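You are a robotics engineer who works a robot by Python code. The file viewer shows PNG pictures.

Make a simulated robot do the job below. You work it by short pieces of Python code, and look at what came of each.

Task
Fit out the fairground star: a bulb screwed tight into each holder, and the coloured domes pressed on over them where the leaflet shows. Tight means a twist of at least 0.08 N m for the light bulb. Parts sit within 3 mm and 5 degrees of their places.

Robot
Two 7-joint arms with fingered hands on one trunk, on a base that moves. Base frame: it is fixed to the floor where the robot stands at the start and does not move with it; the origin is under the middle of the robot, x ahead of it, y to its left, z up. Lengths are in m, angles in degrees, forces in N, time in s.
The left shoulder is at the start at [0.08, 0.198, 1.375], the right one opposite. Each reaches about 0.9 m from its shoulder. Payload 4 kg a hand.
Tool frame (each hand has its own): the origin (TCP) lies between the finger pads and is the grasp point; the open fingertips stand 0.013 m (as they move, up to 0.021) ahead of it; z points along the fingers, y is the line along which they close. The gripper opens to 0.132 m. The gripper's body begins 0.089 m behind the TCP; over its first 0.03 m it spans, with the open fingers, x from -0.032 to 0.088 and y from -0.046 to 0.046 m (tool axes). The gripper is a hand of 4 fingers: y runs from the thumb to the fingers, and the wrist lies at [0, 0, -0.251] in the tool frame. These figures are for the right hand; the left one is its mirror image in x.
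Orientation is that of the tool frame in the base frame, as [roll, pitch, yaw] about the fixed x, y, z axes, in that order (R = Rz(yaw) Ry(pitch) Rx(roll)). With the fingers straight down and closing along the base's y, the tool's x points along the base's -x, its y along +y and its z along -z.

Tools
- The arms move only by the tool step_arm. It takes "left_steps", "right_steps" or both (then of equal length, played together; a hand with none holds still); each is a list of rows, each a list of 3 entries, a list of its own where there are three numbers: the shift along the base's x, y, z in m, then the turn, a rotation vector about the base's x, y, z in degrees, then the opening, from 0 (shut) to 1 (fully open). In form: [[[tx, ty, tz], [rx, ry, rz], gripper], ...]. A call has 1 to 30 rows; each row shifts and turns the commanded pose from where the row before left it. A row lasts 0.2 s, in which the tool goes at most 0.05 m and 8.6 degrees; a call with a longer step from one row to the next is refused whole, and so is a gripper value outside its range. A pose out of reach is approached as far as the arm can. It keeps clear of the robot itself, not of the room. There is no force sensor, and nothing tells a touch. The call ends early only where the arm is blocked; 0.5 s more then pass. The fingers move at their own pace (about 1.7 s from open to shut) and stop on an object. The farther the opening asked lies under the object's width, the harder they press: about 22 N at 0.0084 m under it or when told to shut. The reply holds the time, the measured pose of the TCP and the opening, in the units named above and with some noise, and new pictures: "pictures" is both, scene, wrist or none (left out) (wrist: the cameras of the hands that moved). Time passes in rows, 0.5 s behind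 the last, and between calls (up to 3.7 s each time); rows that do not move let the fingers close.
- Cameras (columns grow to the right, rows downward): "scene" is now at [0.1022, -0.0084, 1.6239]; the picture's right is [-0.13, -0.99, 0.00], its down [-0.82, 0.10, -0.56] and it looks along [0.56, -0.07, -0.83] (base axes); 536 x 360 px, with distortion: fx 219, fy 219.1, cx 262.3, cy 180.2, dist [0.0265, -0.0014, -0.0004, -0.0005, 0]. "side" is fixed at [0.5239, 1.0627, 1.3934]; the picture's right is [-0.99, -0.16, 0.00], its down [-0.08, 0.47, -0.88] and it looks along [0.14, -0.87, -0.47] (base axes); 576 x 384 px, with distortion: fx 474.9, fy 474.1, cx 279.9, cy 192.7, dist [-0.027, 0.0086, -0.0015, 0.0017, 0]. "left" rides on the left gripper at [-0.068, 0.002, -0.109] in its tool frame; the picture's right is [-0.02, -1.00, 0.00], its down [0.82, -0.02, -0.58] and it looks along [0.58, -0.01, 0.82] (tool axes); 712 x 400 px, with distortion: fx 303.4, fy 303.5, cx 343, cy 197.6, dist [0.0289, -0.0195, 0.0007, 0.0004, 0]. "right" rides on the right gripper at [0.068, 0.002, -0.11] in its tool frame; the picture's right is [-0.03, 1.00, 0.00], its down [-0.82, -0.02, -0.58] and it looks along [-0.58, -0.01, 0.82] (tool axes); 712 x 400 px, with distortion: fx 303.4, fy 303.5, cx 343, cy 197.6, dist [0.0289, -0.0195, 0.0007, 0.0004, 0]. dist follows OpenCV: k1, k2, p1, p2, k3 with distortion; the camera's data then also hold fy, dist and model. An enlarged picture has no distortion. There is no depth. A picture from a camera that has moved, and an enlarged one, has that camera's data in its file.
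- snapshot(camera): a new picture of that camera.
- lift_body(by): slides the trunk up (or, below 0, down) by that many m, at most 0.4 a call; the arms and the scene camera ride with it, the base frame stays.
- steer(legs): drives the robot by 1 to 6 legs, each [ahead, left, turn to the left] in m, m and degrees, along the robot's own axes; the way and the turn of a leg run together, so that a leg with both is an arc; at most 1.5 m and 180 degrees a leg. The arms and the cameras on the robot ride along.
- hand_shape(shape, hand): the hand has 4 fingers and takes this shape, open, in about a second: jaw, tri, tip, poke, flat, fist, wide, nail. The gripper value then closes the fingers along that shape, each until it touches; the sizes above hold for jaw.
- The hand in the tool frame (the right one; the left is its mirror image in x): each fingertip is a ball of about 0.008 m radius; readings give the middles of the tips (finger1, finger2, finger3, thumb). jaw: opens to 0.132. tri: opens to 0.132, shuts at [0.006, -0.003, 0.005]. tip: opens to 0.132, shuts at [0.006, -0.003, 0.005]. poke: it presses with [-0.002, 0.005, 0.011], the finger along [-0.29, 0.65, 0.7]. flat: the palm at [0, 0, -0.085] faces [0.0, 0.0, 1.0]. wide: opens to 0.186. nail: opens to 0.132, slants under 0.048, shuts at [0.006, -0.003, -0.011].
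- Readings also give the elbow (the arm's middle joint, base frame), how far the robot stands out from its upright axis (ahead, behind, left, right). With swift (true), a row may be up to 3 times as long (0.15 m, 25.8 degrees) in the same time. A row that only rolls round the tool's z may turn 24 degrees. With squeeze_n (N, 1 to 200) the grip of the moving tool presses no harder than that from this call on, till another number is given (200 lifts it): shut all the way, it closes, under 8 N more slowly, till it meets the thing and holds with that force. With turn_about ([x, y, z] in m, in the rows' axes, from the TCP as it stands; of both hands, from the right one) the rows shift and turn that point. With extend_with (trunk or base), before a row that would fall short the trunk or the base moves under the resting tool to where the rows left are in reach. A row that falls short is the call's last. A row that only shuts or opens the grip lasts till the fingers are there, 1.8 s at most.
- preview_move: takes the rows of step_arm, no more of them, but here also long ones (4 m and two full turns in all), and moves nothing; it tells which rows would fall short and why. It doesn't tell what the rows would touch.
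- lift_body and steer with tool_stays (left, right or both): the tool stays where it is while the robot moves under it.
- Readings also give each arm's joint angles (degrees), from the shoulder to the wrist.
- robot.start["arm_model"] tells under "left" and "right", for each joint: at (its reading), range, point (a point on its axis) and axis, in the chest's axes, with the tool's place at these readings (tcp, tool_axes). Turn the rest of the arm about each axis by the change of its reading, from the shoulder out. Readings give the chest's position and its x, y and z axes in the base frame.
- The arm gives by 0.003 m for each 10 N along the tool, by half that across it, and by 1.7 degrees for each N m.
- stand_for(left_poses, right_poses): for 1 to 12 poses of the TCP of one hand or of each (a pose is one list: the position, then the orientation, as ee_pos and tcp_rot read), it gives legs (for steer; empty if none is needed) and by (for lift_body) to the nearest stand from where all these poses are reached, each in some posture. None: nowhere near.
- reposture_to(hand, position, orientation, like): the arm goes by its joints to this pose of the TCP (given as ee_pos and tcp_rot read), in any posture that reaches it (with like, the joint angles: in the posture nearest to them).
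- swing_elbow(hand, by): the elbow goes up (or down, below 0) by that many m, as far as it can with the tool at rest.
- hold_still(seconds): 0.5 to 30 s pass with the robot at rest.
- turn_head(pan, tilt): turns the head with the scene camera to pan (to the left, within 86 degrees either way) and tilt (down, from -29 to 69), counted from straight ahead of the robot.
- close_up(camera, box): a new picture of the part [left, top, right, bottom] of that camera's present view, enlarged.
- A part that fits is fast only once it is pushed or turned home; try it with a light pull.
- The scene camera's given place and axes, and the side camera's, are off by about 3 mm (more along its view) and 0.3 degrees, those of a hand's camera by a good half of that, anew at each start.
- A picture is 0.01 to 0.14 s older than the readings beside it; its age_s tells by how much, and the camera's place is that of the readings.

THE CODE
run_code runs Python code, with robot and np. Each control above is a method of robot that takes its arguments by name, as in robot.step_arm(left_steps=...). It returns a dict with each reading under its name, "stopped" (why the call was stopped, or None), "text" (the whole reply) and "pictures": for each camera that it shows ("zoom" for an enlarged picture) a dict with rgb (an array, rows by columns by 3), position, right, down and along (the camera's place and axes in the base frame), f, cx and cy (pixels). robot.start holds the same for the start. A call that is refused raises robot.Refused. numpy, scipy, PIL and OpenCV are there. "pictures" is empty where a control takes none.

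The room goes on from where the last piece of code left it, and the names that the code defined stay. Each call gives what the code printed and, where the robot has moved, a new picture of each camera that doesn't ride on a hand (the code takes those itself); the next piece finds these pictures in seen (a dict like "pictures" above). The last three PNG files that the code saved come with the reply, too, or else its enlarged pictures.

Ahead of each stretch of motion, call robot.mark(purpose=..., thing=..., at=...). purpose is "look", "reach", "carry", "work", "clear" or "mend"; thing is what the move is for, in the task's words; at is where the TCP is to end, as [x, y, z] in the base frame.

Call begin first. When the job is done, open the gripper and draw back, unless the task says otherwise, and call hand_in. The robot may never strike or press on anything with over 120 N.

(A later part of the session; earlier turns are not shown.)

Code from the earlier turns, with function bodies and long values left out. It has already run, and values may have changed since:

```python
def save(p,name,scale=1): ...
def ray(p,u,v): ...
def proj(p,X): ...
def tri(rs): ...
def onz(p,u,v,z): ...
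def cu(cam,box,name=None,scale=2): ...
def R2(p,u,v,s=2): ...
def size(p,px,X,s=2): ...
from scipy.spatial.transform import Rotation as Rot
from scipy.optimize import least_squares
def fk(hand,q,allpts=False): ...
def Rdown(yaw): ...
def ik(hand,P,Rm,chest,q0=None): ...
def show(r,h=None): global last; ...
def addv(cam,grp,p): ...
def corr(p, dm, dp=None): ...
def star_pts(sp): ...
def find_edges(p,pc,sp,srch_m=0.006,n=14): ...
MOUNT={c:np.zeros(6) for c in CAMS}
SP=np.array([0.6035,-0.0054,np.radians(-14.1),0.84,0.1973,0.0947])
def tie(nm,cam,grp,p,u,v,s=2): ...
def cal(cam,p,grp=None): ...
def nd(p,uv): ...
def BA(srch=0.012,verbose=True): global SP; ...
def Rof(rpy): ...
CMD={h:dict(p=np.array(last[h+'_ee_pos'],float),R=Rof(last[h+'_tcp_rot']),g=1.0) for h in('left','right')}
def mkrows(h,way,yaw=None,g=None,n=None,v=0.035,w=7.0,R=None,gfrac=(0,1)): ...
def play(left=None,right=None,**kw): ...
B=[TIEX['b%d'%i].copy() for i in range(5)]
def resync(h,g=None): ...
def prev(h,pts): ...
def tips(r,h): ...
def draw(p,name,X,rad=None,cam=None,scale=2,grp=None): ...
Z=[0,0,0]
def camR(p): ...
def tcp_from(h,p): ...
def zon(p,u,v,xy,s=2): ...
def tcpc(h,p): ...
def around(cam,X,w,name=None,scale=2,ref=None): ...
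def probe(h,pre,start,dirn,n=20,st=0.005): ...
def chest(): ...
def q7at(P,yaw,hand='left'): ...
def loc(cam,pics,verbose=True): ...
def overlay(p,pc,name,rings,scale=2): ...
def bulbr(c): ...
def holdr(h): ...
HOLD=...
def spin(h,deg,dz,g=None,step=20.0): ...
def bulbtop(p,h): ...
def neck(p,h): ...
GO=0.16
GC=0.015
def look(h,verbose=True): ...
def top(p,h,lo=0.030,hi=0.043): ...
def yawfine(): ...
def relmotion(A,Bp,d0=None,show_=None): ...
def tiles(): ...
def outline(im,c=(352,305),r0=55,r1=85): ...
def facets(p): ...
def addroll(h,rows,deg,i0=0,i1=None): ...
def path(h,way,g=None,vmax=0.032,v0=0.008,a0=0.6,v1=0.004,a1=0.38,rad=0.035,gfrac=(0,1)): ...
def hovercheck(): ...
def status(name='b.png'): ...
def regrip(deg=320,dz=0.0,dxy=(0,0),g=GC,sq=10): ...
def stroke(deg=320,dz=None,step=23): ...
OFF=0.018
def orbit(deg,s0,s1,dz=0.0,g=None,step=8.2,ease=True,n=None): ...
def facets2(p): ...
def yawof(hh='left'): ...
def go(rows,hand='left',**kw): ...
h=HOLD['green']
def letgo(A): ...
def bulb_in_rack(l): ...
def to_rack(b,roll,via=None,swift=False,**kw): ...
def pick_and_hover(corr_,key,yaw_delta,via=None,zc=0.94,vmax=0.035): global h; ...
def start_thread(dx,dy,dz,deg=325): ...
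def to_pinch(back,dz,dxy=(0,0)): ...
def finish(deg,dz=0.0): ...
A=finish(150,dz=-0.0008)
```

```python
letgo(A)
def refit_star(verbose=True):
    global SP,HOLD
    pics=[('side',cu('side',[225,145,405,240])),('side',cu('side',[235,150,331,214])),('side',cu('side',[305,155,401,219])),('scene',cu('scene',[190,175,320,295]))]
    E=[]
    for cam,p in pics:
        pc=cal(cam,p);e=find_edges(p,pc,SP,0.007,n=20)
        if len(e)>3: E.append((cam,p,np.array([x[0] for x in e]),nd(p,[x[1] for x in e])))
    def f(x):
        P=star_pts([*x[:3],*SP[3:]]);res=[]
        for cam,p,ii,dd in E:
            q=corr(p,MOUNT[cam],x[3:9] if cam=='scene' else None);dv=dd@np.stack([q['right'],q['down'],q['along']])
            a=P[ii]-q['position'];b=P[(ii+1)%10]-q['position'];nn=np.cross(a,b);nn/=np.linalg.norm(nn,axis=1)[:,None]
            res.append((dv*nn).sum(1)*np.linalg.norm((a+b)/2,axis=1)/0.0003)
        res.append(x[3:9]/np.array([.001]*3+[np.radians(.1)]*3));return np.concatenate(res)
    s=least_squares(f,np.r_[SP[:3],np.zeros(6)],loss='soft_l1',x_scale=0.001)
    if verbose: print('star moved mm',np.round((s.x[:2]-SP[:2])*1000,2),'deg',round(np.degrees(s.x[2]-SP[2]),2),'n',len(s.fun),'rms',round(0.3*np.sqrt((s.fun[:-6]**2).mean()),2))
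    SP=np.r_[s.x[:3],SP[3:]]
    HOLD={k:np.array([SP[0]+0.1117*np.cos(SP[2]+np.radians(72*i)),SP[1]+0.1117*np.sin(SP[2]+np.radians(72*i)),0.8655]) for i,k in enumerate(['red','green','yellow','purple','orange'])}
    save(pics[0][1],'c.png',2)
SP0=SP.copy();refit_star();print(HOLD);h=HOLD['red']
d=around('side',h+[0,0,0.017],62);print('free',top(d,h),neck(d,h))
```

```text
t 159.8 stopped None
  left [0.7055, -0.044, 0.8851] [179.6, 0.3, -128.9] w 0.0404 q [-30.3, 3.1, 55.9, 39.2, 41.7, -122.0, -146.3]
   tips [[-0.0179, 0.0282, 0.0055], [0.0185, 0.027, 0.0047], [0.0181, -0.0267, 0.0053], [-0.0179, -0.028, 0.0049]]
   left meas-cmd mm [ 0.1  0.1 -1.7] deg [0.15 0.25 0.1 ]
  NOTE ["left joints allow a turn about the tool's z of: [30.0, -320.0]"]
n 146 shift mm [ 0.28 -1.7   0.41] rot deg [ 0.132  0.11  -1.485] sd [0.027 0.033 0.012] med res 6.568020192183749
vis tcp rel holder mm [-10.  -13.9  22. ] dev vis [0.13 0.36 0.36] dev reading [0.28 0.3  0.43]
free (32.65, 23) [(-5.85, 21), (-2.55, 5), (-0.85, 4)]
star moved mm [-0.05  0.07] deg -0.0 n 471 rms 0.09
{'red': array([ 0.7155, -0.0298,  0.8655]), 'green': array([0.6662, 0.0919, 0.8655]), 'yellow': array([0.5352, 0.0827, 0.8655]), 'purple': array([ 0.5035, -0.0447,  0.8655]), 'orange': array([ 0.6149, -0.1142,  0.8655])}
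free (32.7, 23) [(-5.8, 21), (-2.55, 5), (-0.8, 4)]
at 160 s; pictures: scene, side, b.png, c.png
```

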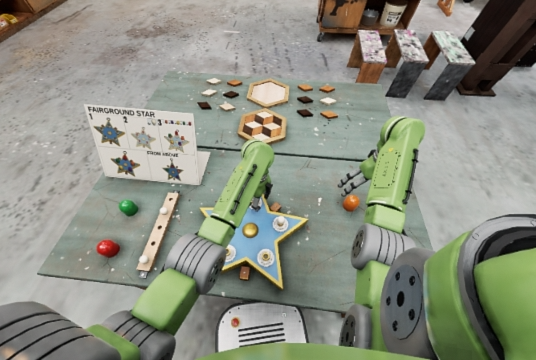

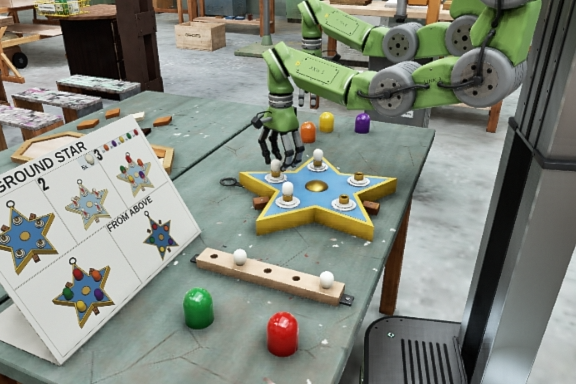

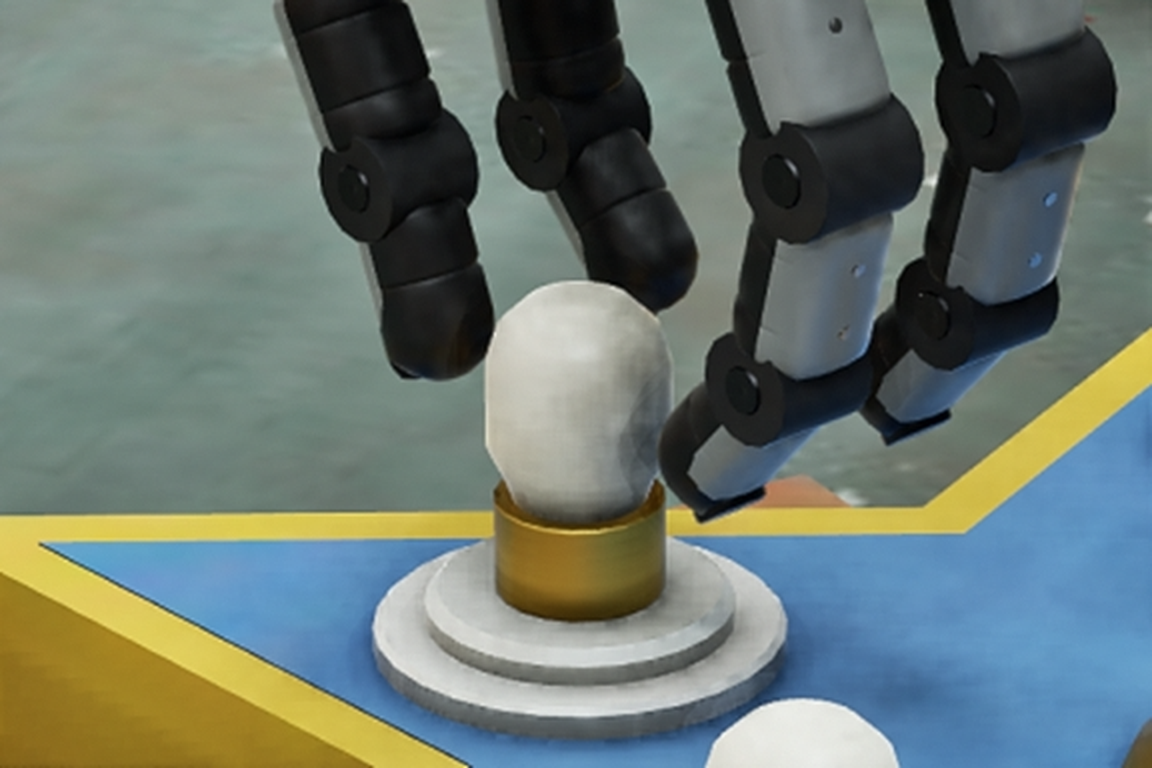

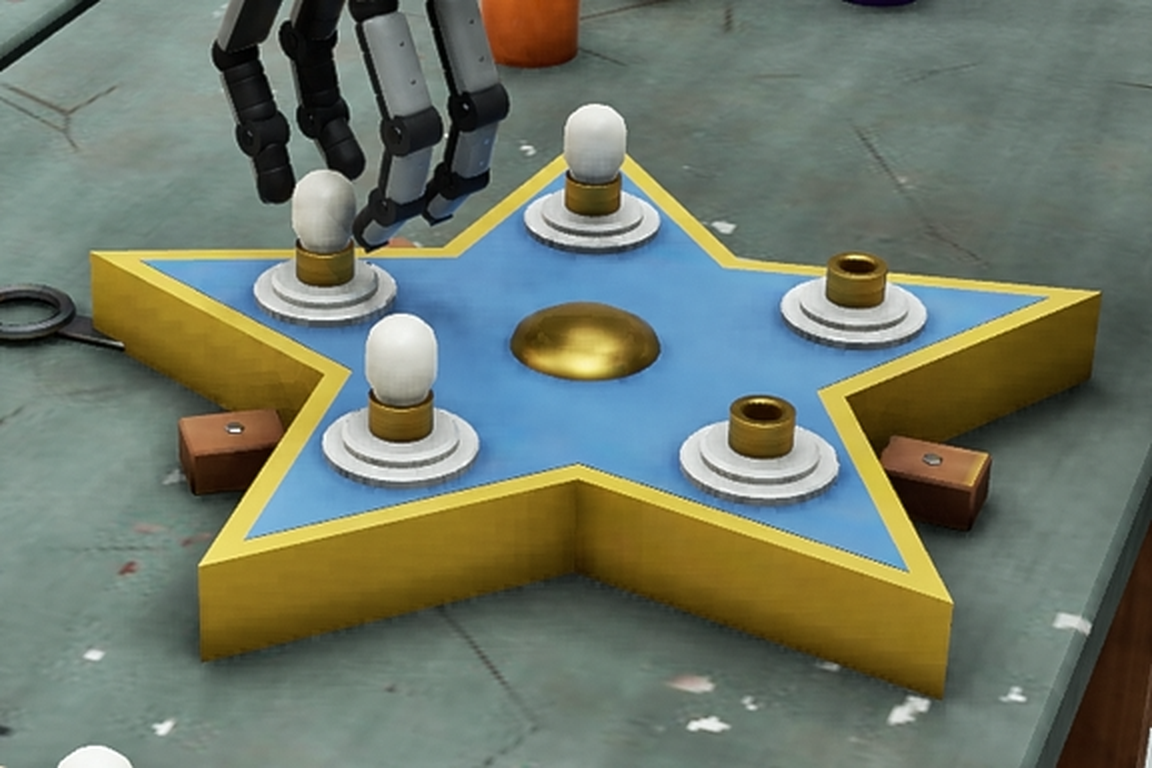

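```python
def to_rack(b,roll,via=None,**kw):
    p=CMD['left']['p'];tg=[b[0],b[1],0.8437]
    robot.mark(purpose='reach',thing='light bulb',at=[float(x) for x in tg])
    rows=path('left',[[p[0],p[1],0.94]]+(via or [])+[[b[0],b[1],0.925],tg],g=0.22,gfrac=(0.3,0.7),**kw)
    rows=addroll('left',rows,roll,1,len(rows)-3);mx=max(abs(x[1][2]) for x in rows);print(len(rows),mx)
    go(rows,**({'swift':True} if mx>8.55 else {}))
    pl=robot.snapshot(camera='left')['pictures']['left'];t=tcpc('left',pl);print('tcp-bulb mm',np.round((t-b)*1000,1))
    l=cu('left',[262,60,422,220],'a.png',1.5);x=bulb_in_rack(l)
    print('bulb px',np.round(x,1),'du',round(x[0]-352.5,1),'bottom-ref',round(x[1]+x[2]-371.5,1))
    around('side',b,70,'b.png')
to_rack(B[1]+[0.0005,-0.0003,0],(-14-yawof())%360,vmax=0.03)
```

```text
20 7.840796339021898
t 164.9 stopped None
  left [0.7287, 0.317, 0.844] [-180.0, -0.1, -13.7] w 0.0298 q [15.3, -5.5, 63.6, 31.4, 34.8, -108.5, -84.1]
   tips [[-0.018, 0.0217, 0.0045], [0.0185, 0.0219, 0.0053], [0.0184, -0.0228, 0.0049], [-0.0175, -0.0223, 0.0046]]
   left meas-cmd mm [0.4 0.4 0.3] deg [-0.36  0.03  0.3 ]
  NOTE ["left joints allow a turn about the tool's z of: [90.0, -260.0]"]
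tcp-bulb mm [-0.3  0.1  6.3]
bulb px [356.7 292.6  77.6] du 4.2 bottom-ref -1.3
at 165 s; pictures: scene, side, a.png, b.png
```

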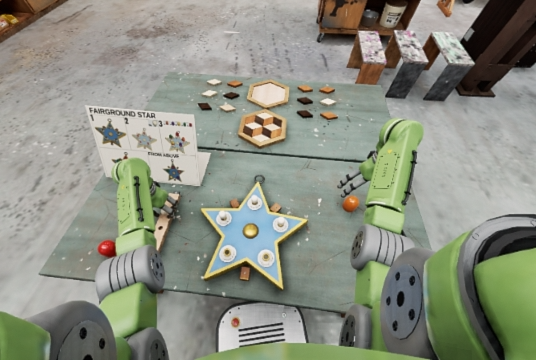

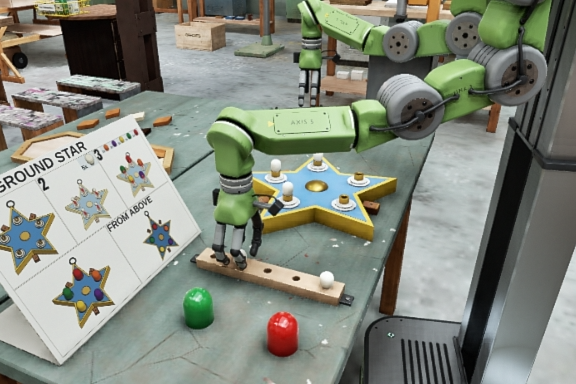

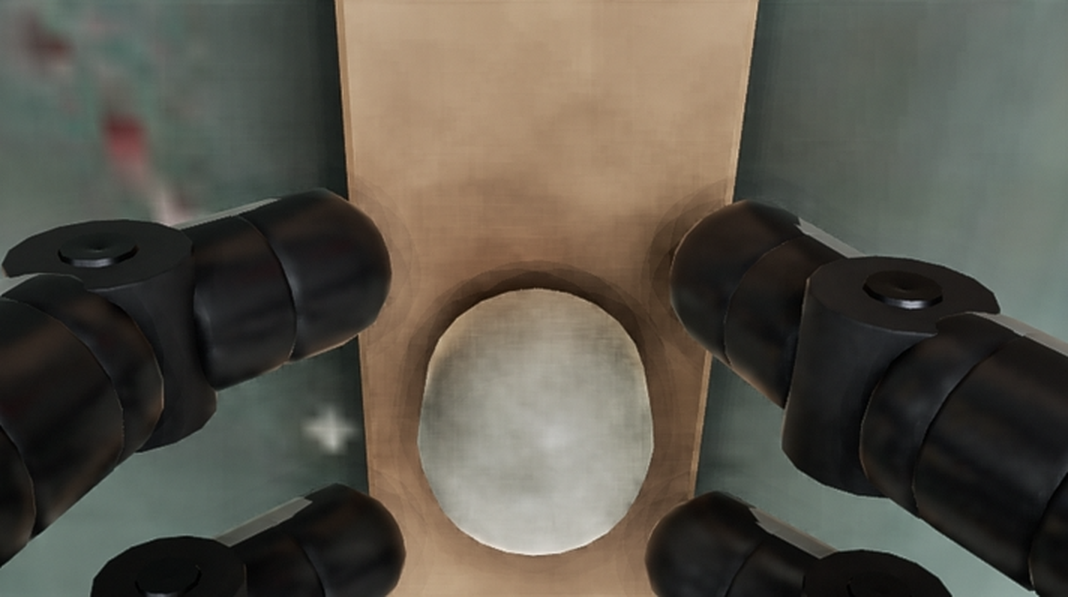

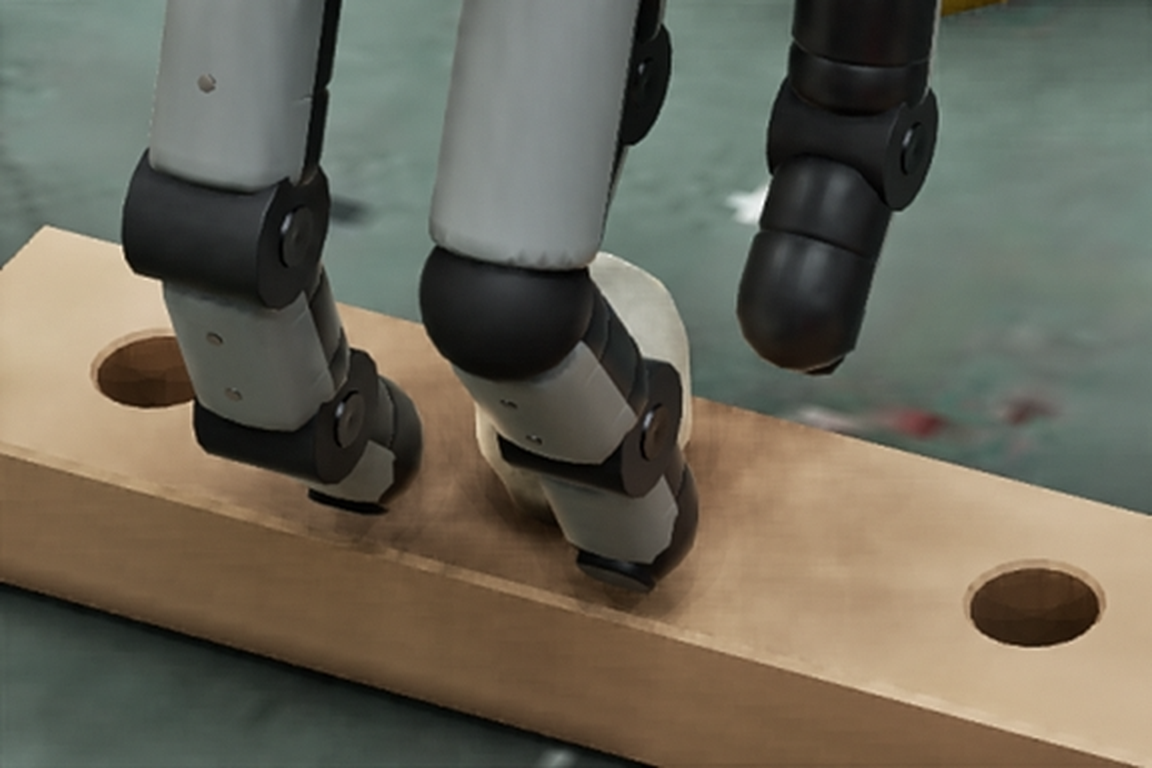

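```python
hh=HOLD['purple'];p=CMD['left']['p']
for roll in(155,160,170):
    rows=[[[0,0,0.09],Z,0.1],[[hh[0]-p[0],hh[1]-p[1],0],[0,0,roll],0.1],[[0,0,-0.045],Z,0.1],[Z,[0,0,-162],0.1],[Z,[0,0,-163],0.1]]
    print(roll,robot.preview_move(left_steps=rows)['text'].split('\n')[0][:200],np.round(ik('left',[hh[0],hh[1],0.89],Rdown(-14+roll),chest(),[-45,-40,85,55,42,-120,150])[0]))
pick_and_hover([0.0002,0.0006,-0.0006],'purple',160)
t=hovercheck()
```

```text
155 every row is in reach [ -49.  -46.   84.   59.   42. -121.  142.]
160 every row is in reach [ -49.  -46.   85.   59.   42. -121.  146.]
170 every row is in reach [ -49.  -47.   86.   58.   41. -120.  156.]
t 167.0 stopped None
  left [0.7299, 0.3163, 0.8443] [-180.0, -0.1, -13.7] w 0.0002 q [15.4, -5.3, 63.4, 31.3, 34.8, -108.4, -84.3]
   tips [[-0.0179, 0.0066, 0.0053], [0.0182, 0.0057, 0.0051], [0.0178, -0.0058, 0.0059], [-0.0189, -0.006, 0.0049]]
   left meas-cmd mm [ 1.4 -0.9  1.2] deg [-0.36  0.03  0.3 ]
  NOTE ["left joints allow a turn about the tool's z of: [90.0, -260.0]"]
gripped (array([345.4986, 291.831 ,  79.8799]), np.float64(-4.542549152033035), np.float64(0.09791820898988095))
20 11.707085267508935
t 172.2 stopped None
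  left [0.5045, -0.0449, 0.9026] [179.4, 0.0, 146.4] w 0.0002 q [-49.1, -49.9, 93.6, 54.0, 40.7, -120.7, 146.7]
   tips [[-0.0182, 0.0065, 0.0048], [0.0186, 0.0051, 0.0067], [0.0182, -0.0055, 0.0055], [-0.0191, -0.0053, 0.0049]]
   left meas-cmd mm [ 1.  -0.2  0.1] deg [ 0.16 -0.21  0.4 ]
  NOTE ["left joints allow a turn about the tool's z of: [350.0, -20.0]"]
[0.2131, -0.001, 1.3539]
vis tcp rel holder mm [-0.1  0.1 38.7] dev vis [ 0.02 -0.23  0.42] dev reading [-0.02 -0.27  0.46]
(array([347.7704, 289.7588,  81.0755]), np.float64(-2.4153108534427887), np.float64(0.08531936291119413)) [(-5.95, 19), (2.75, 27), (5.55, 11), (8.35, 10), (12.55, 26)] (49.65, 6)
at 172 s; pictures: scene, side, b.png, a.png
```

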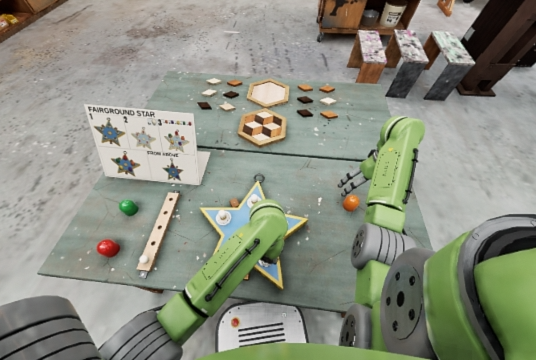

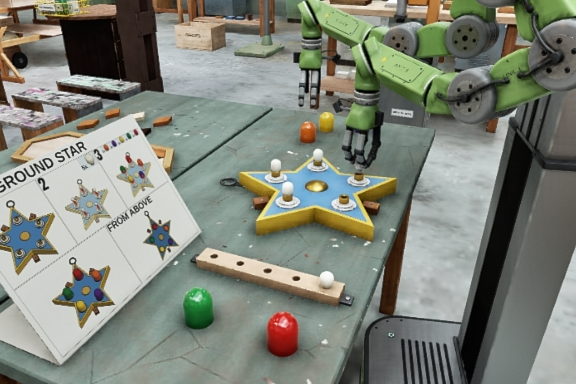

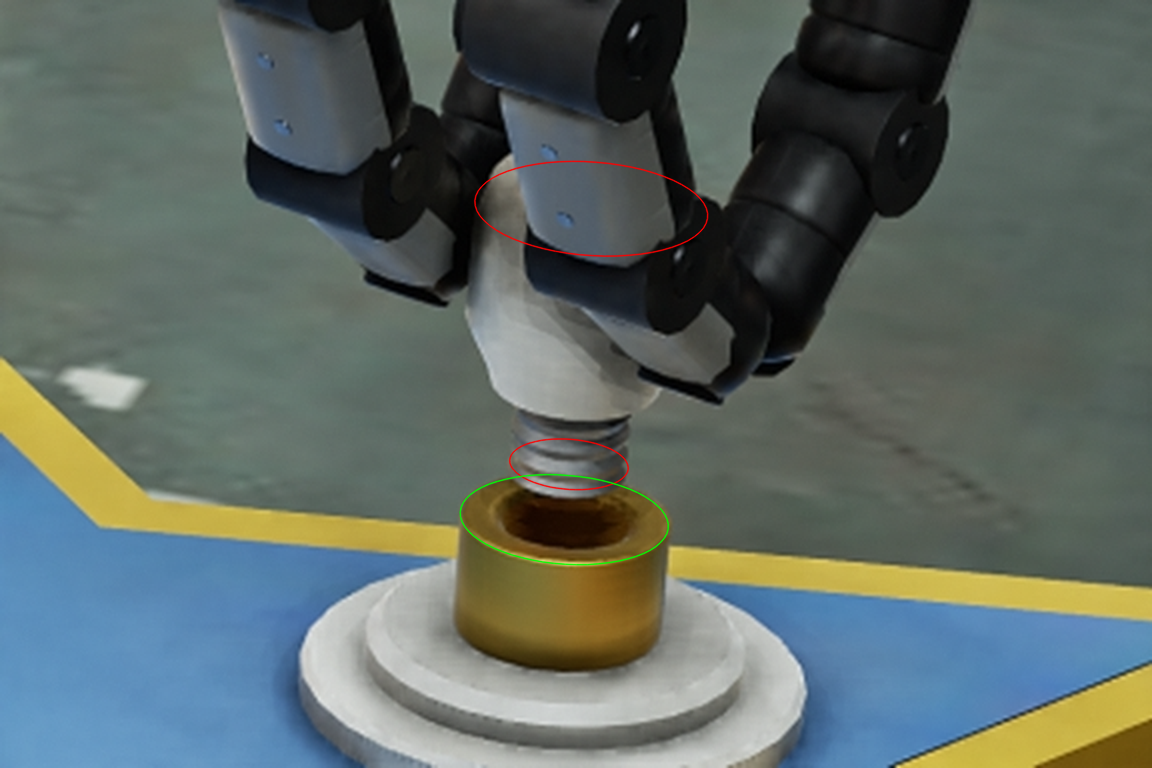

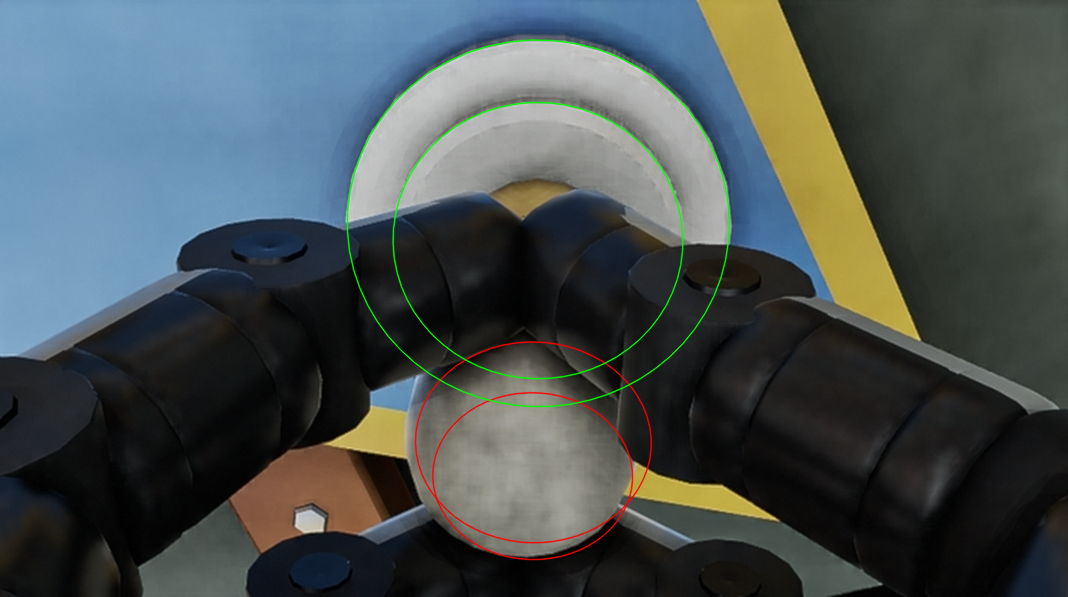

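```python
start_thread(-0.0002,-0.0007,-0.0093)
t=status()
```

```text
t 176.5 stopped None
  left [0.5032, -0.0448, 0.8904] [179.4, 0.0, -178.6] w 0.0002 q [-49.1, -25.6, 48.7, 88.9, 58.8, -146.9, -160.4]
   tips [[-0.0182, 0.0065, 0.0048], [0.0183, 0.0053, 0.0052], [0.0182, -0.0055, 0.0055], [-0.0192, -0.004, 0.0048]]
   left meas-cmd mm [-0.1  0.6 -0.4] deg [0.26 0.14 0.4 ]
  NOTE ["left joints allow a turn about the tool's z of: [20.0, -350.0]"]
vis tcp rel holder mm [ 0.1 -0.9 26.2] dev vis [0.22 0.   0.52] dev reading [ 0.23 -0.05  0.58]
neck [(-6.05, 14), (-4.15, 5), (-2.6, 18), (1.75, 27)] top (38.45, 26) bulb px [350.2 293.7  81.3] facet phase 7.3 0.115
at 176 s; pictures: scene, side, b.png
```

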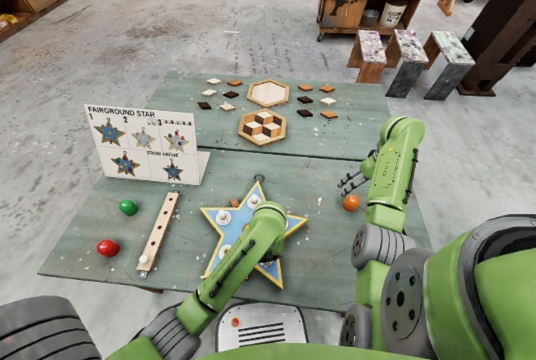

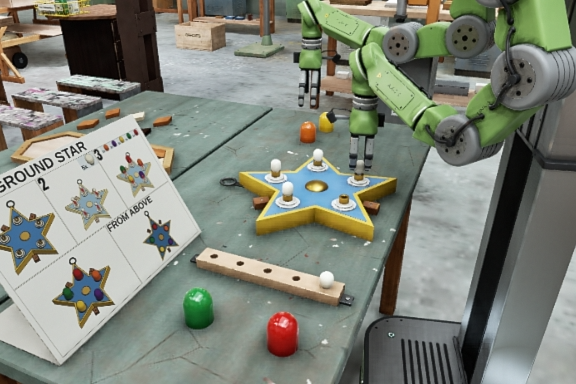

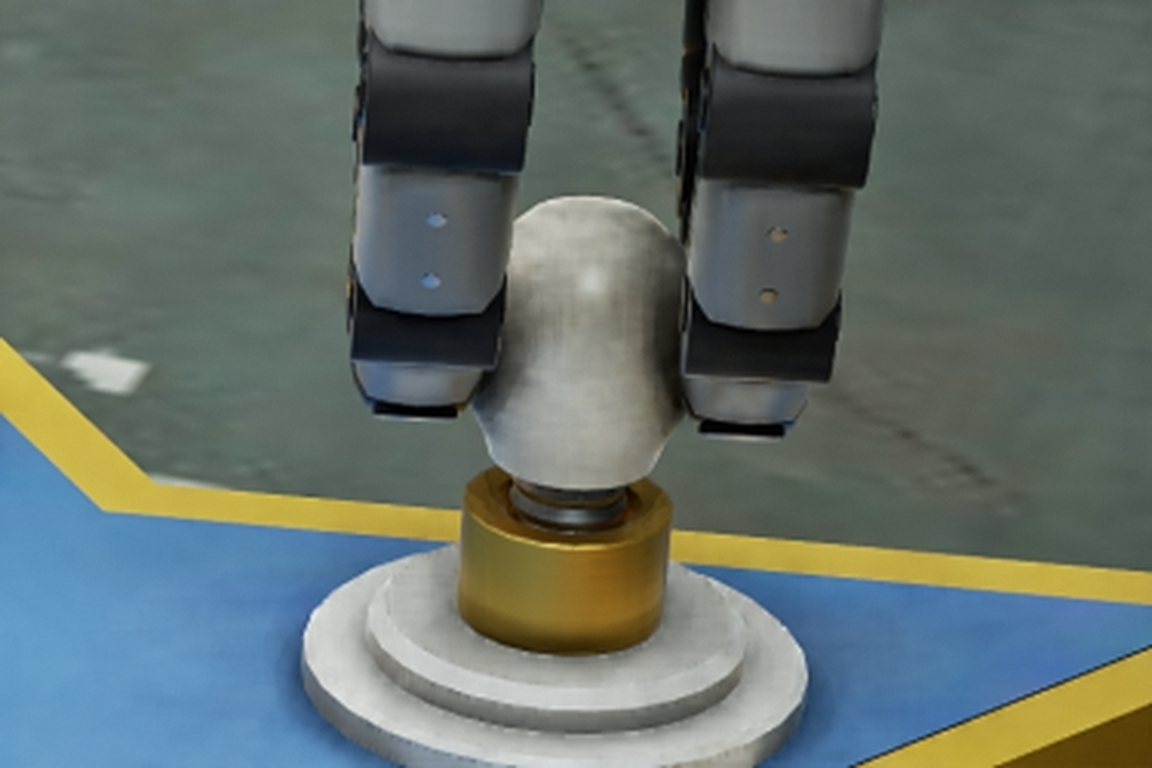

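```python
regrip(325,dz=0.0004,dxy=(0,0.0003));stroke(325,step=23.4);t=status('a.png')
regrip(325);stroke(325,step=23.4);t=status()
```

```text
t 182.6 stopped None
  left [0.5034, -0.0451, 0.89] [179.4, -0.2, 146.4] w 0.0002 q [-49.1, -50.4, 96.2, 48.4, 38.3, -116.0, 144.3]
   tips [[-0.0181, 0.0073, 0.0044], [0.0183, 0.0064, 0.0048], [0.0179, -0.0052, 0.0037], [-0.019, -0.0042, 0.0051]]
   left meas-cmd mm [ 0.1  0.  -1.2] deg [ 0.27 -0.04  0.4 ]
  NOTE ["left joints allow a turn about the tool's z of: [350.0, -20.0]"]
t 186.8 stopped None
  left [0.5044, -0.047, 0.8871] [179.3, 0.3, -178.7] w 0.0002 q [-49.3, -28.5, 53.6, 84.8, 54.9, -142.3, -163.9]
   tips [[-0.0181, 0.0073, 0.0044], [0.0179, 0.0058, 0.0042], [0.0178, -0.0057, 0.0038], [-0.0193, -0.0039, 0.0055]]
   left meas-cmd mm [ 1.1 -1.9 -1.6] deg [ 0.37 -0.16  0.3 ]
  NOTE ["left joints allow a turn about the tool's z of: [20.0, -350.0]"]
vis tcp rel holder mm [ 0.2 -1.1 23.6] dev vis [ 0.33 -0.24  0.45] dev reading [ 0.36 -0.29  0.47]
neck [(-6.1, 15), (-3.9, 11), (-0.65, 20)] top (36.05, 21) bulb px [348.9 294.9  81.3] facet phase 2.1 0.08
t 192.3 stopped None
  left [0.5043, -0.0467, 0.887] [179.4, -0.2, 146.1] w 0.0002 q [-49.2, -50.5, 96.3, 47.8, 37.6, -115.0, 143.5]
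   tips [[-0.0181, 0.0073, 0.0044], [0.0182, 0.0063, 0.005], [0.0179, -0.0047, 0.005], [-0.0201, -0.0047, 0.0051]]
   left meas-cmd mm [ 1.  -1.6 -1.7] deg [ 0.27 -0.04  0.1 ]
  NOTE ["left joints allow a turn about the tool's z of: [350.0, -20.0]"]
t 195.8 stopped None
  left [0.5037, -0.0464, 0.8837] [179.5, 0.2, -178.9] w 0.0002 q [-49.2, -29.2, 54.5, 83.6, 53.7, -140.5, -165.5]
   tips [[-0.0183, 0.0062, 0.0052], [0.0184, 0.006, 0.0058], [0.0179, -0.0047, 0.005], [-0.0194, -0.0034, 0.0049]]
   left meas-cmd mm [ 0.4 -1.3 -2.6] deg [ 0.17 -0.06  0.1 ]
  NOTE ["left joints allow a turn about the tool's z of: [20.0, -350.0]"]
vis tcp rel holder mm [-0.2 -1.1 19.5] dev vis [ 0.33 -0.2   0.37] dev reading [ 0.2  -0.24  0.2 ]
neck [(-6.05, 13), (-3.2, 11), (-1.4, 4), (-0.3, 4)] top (33.5, 26) bulb px [349.5 298.4  81.9] facet phase -5.4 0.083
at 196 s; pictures: scene, side, a.png, b.png
```

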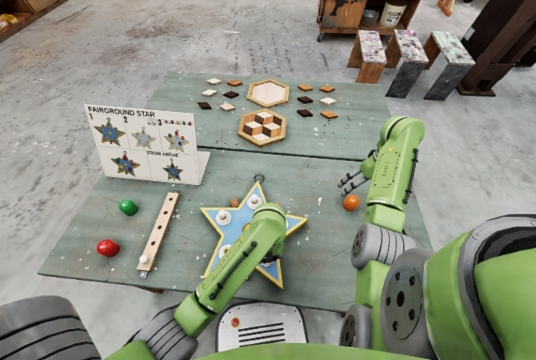

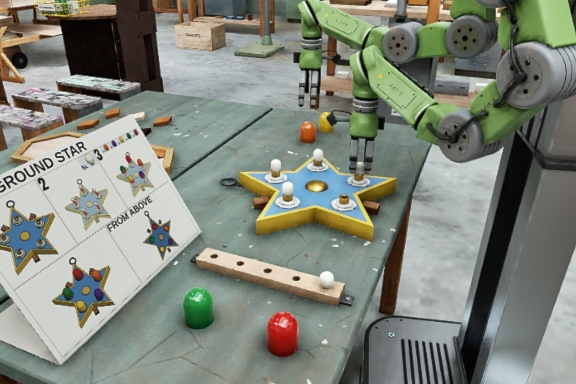

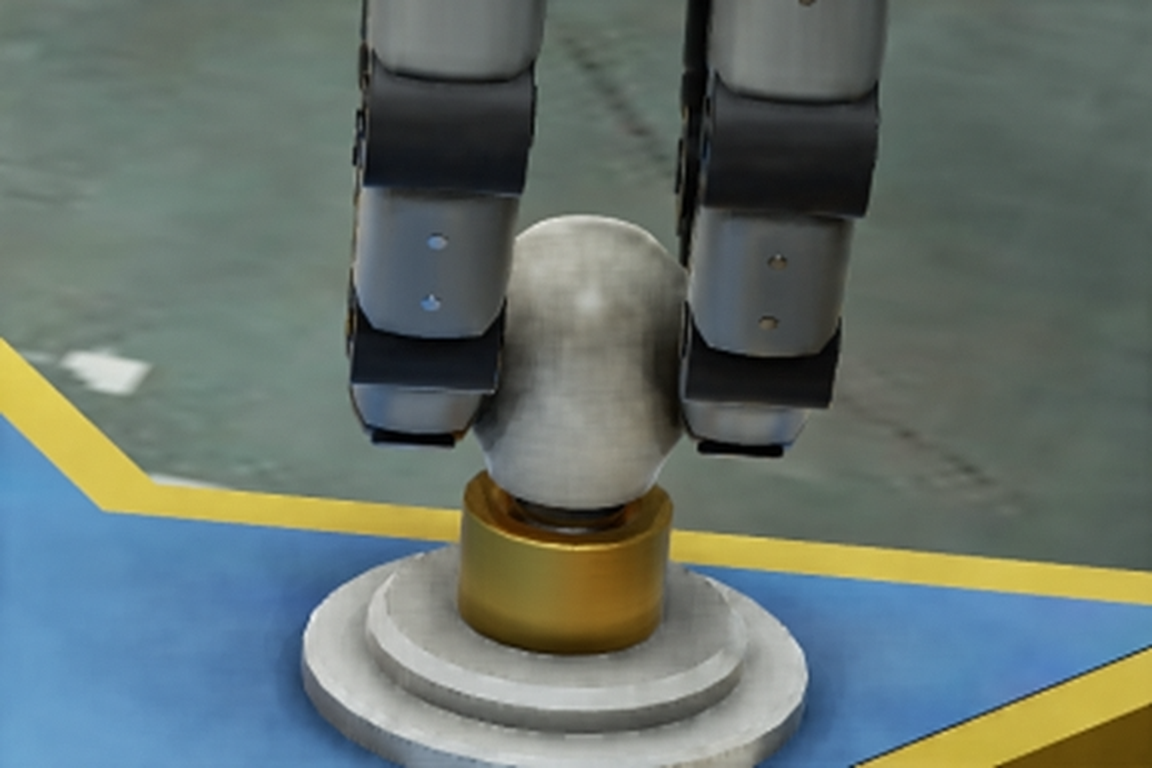

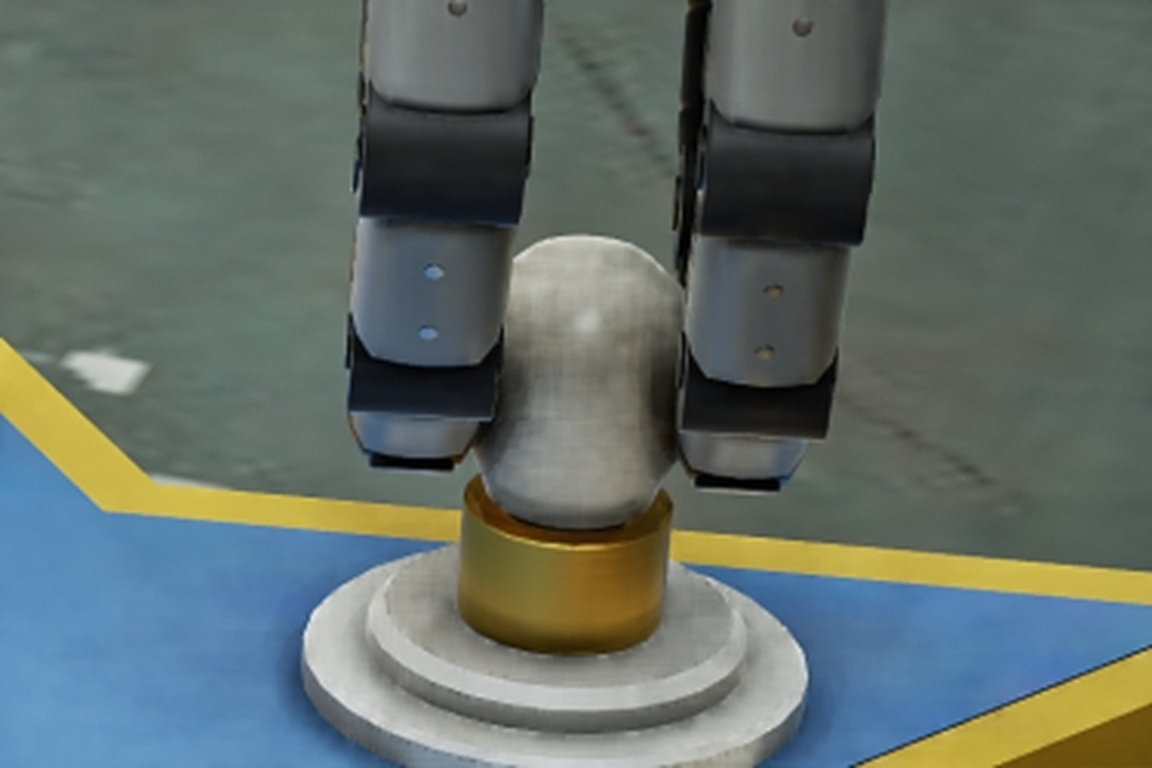

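```python
to_pinch(170,0.003,(0.0,0.0005))
A=finish(150,dz=-0.0008)
letgo(A)
```

```text
t 200.5 stopped None
  left [0.5216, -0.0481, 0.8881] [-179.8, -0.1, -8.6] w 0.0194 q [-47.0, -40.7, 82.4, 57.7, 42.6, -123.4, -8.6]
   tips [[-0.0178, 0.0196, 0.005], [0.0184, 0.0106, 0.0054], [0.0174, -0.0112, 0.0047], [-0.0183, -0.0207, 0.0056]]
   left meas-cmd mm [ 0.5 -0.7 -1.2] deg [-0.18 -0.11  0.4 ]
  NOTE ["left joints allow a turn about the tool's z of: [190.0, -180.0]"]
vis tcp rel holder mm [17.5 -2.5 23.1] dev vis [-0.25 -0.1   0.58] dev reading [-0.13  0.02  0.61]
t 205.0 stopped None
  left [0.4892, -0.051, 0.8864] [-179.9, 0.2, -158.3] w 0.0139 q [-51.8, -35.7, 63.3, 79.1, 50.4, -135.4, -145.8]
   tips [[-0.0184, 0.016, 0.0037], [0.0179, 0.0048, 0.0046], [0.018, -0.0043, 0.0049], [-0.0195, -0.0188, 0.004]]
   left meas-cmd mm [ 2.7  0.1 -2.1] deg [ 0.3  -0.06  0.7 ]
  NOTE ["left joints allow a turn about the tool's z of: [50.0, -330.0]"]
vis tcp rel holder mm [-14.8  -5.8  22.4] dev vis [0.34 0.02 0.95] dev reading [ 0.29 -0.03  0.89]
held (32.55, 21) [(-6.1, 15), (-1.2, 4)]
t 206.5 stopped None
  left [0.4878, -0.052, 0.8876] [-179.8, 0.1, -158.7] w 0.0406 q [-51.8, -35.7, 63.5, 79.0, 50.8, -135.7, -145.9]
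   tips [[-0.0171, 0.0278, 0.0045], [0.0183, 0.0278, 0.0046], [0.0179, -0.0277, 0.0049], [-0.018, -0.0278, 0.0049]]
   left meas-cmd mm [ 1.3 -0.9 -0.9] deg [0.17 0.   0.3 ]
  NOTE ["left joints allow a turn about the tool's z of: [50.0, -330.0]"]
n 170 shift mm [-0.65 -1.47  0.71] rot deg [-0.012  0.191 -0.701] sd [0.015 0.025 0.008] med res 1.439196970963565
vis tcp rel holder mm [-16.8  -6.9  23.4] dev vis [0.23 0.13 0.48] dev reading [0.23 0.04 0.56]
free (32.55, 24) [(-6.1, 16), (-4.3, 4), (-1.25, 4)]
at 207 s; pictures: scene, side, c.png, a.png, b.png
```

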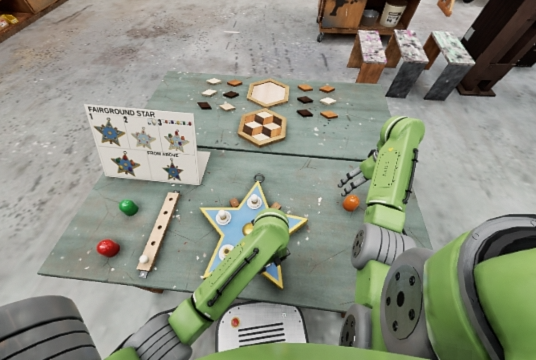

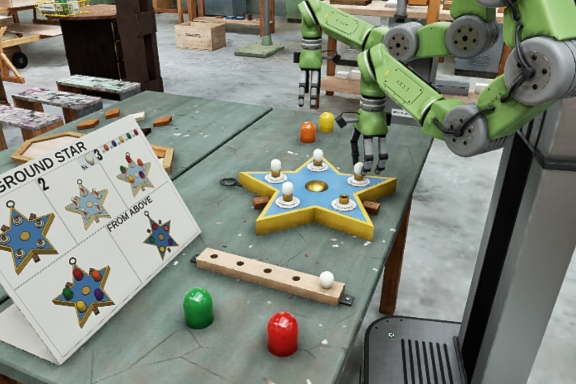

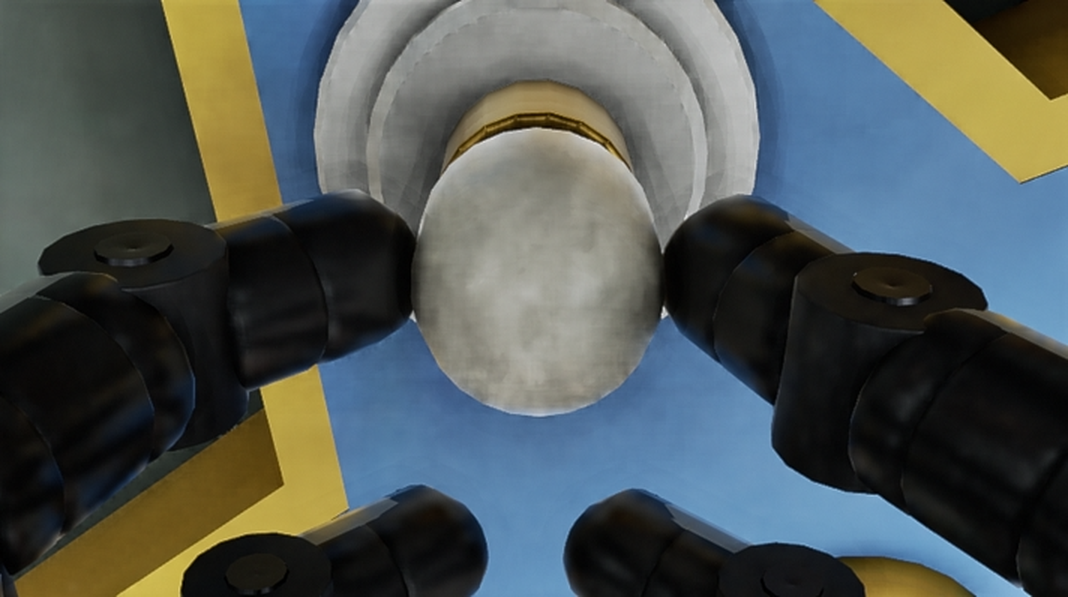

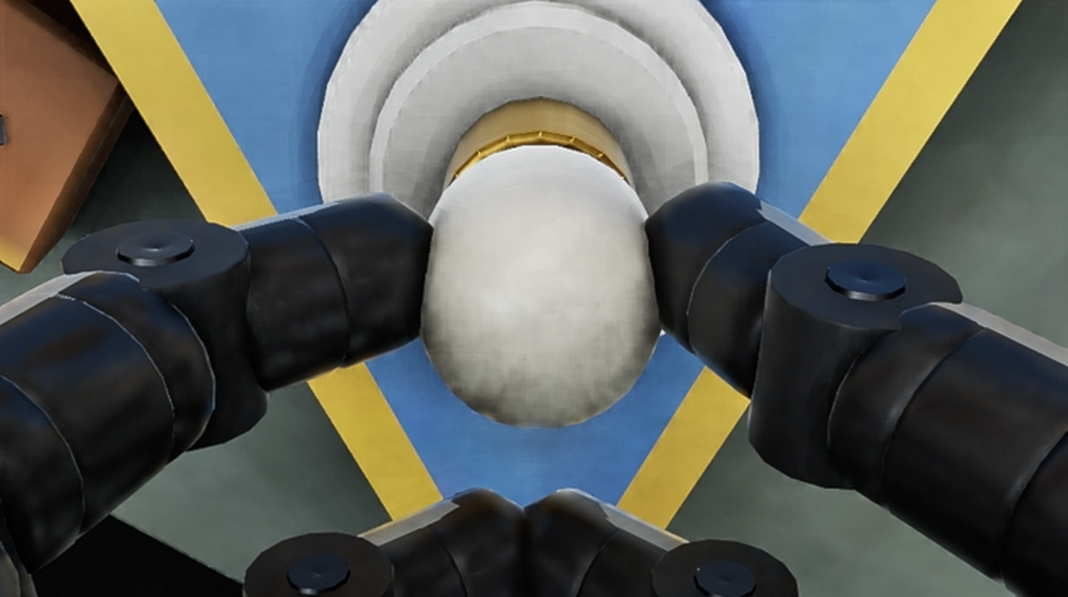

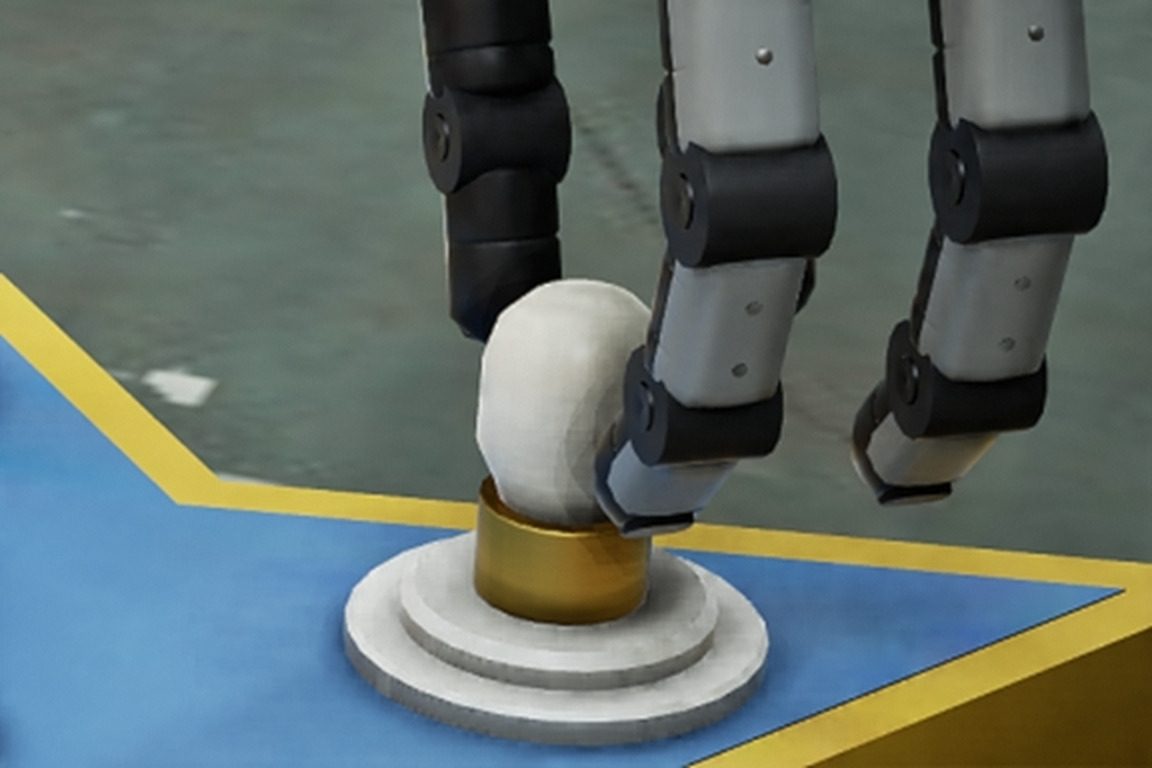

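```python
b=B[4];p=CMD['left']['p'];tg=[b[0]+0.0002,b[1],0.8440]
robot.mark(purpose='reach',thing='light bulb',at=[float(x) for x in tg])
rows=path('left',[[p[0],p[1],0.94],[0.635,0.14,0.94],[0.635,0.32,0.90],[b[0],b[1],0.888],tg],g=0.22,gfrac=(0.2,0.6),vmax=0.036,a1=0.2,v1=0.005,rad=0.06)
rows=addroll('left',rows,(-14-yawof())%360,1,len(rows)-5);print(len(rows),max(abs(x[1][2]) for x in rows))
P=p+np.cumsum([x[0] for x in rows],0);print(np.round(P,3))
print(robot.preview_move(left_steps=rows)['text'].split('\n')[0])
for q0 in([25,-25,56,66,40,-120,-90],[25,-10,30,90,60,-150,-90]):
    q,e=ik('left',tg,Rdown(-14),chest(),q0);print(np.round(q),np.round(fk('left',q,True)[2][2],3))
```

```text
23 9.255106655503969
[[ 0.487 -0.051  0.896]
 [ 0.487 -0.051  0.909]
 [ 0.489 -0.049  0.929]
 [ 0.506 -0.026  0.94 ]
 [ 0.528  0.003  0.94 ]
 [ 0.55   0.031  0.94 ]
 [ 0.572  0.059  0.94 ]
 [ 0.594  0.088  0.94 ]
 [ 0.614  0.117  0.939]
 [ 0.628  0.15   0.936]
 [ 0.634  0.185  0.93 ]
 [ 0.635  0.22   0.922]
 [ 0.635  0.255  0.914]
 [ 0.634  0.29   0.907]
 [ 0.62   0.321  0.899]
 [ 0.599  0.338  0.895]
 [ 0.579  0.348  0.892]
 [ 0.563  0.355  0.888]
 [ 0.555  0.359  0.877]
 [ 0.553  0.36   0.866]
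 [ 0.553  0.36   0.857]
 [ 0.553  0.36   0.85 ]
 [ 0.553  0.36   0.844]]
every row is in reach
[  32.  -36.   60.   76.   43. -124.  -93.] [-0.005  0.144 -0.135]
[  32.  -19.   27.   99.   53. -139.  -83.] [ 0.034  0.169 -0.159]
at 207 s; pictures: scene, side
```

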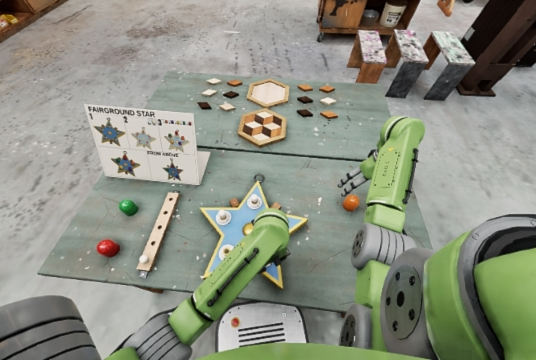

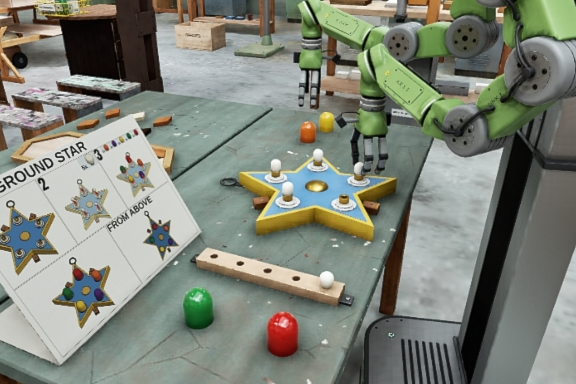

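```python
for x in rows: x[1]=[0,0,0]
rows=addroll('left',rows,(-14-yawof())%360,1,len(rows)-3);print(max(abs(x[1][2]) for x in rows))
r=go(rows);print(r['chest position'])
pl=robot.snapshot(camera='left')['pictures']['left'];t=tcpc('left',pl);print('tcp-bulb mm',np.round((t-b)*1000,1))
l=cu('left',[262,60,422,220],'a.png',1.5);x=bulb_in_rack(l)
print('bulb px',np.round(x,1),'du',round(x[0]-352.5,1),'bottom-ref',round(x[1]+x[2]-371.5,1))
_=around('side',b,70,'b.png')
```

```text
8.207358732239369
t 211.8 stopped None
  left [0.5539, 0.3606, 0.8426] [179.7, -0.2, -13.6] w 0.0291 q [32.2, -40.5, 68.3, 68.6, 40.7, -119.1, -95.3]
   tips [[-0.0187, 0.0226, 0.0048], [0.0179, 0.0229, 0.0047], [0.0182, -0.0228, 0.005], [-0.0183, -0.0229, 0.0046]]
   left meas-cmd mm [ 0.4  0.5 -1.4] deg [-0.02  0.04  0.4 ]
  NOTE ["left joints allow a turn about the tool's z of: [80.0, -50.0]"]
[0.2125, -0.0006, 1.3548]
tcp-bulb mm [0.4 1.2 4.6]
bulb px [354.  294.   77.8] du 1.5 bottom-ref 0.3
at 212 s; pictures: scene, side, a.png, b.png
```

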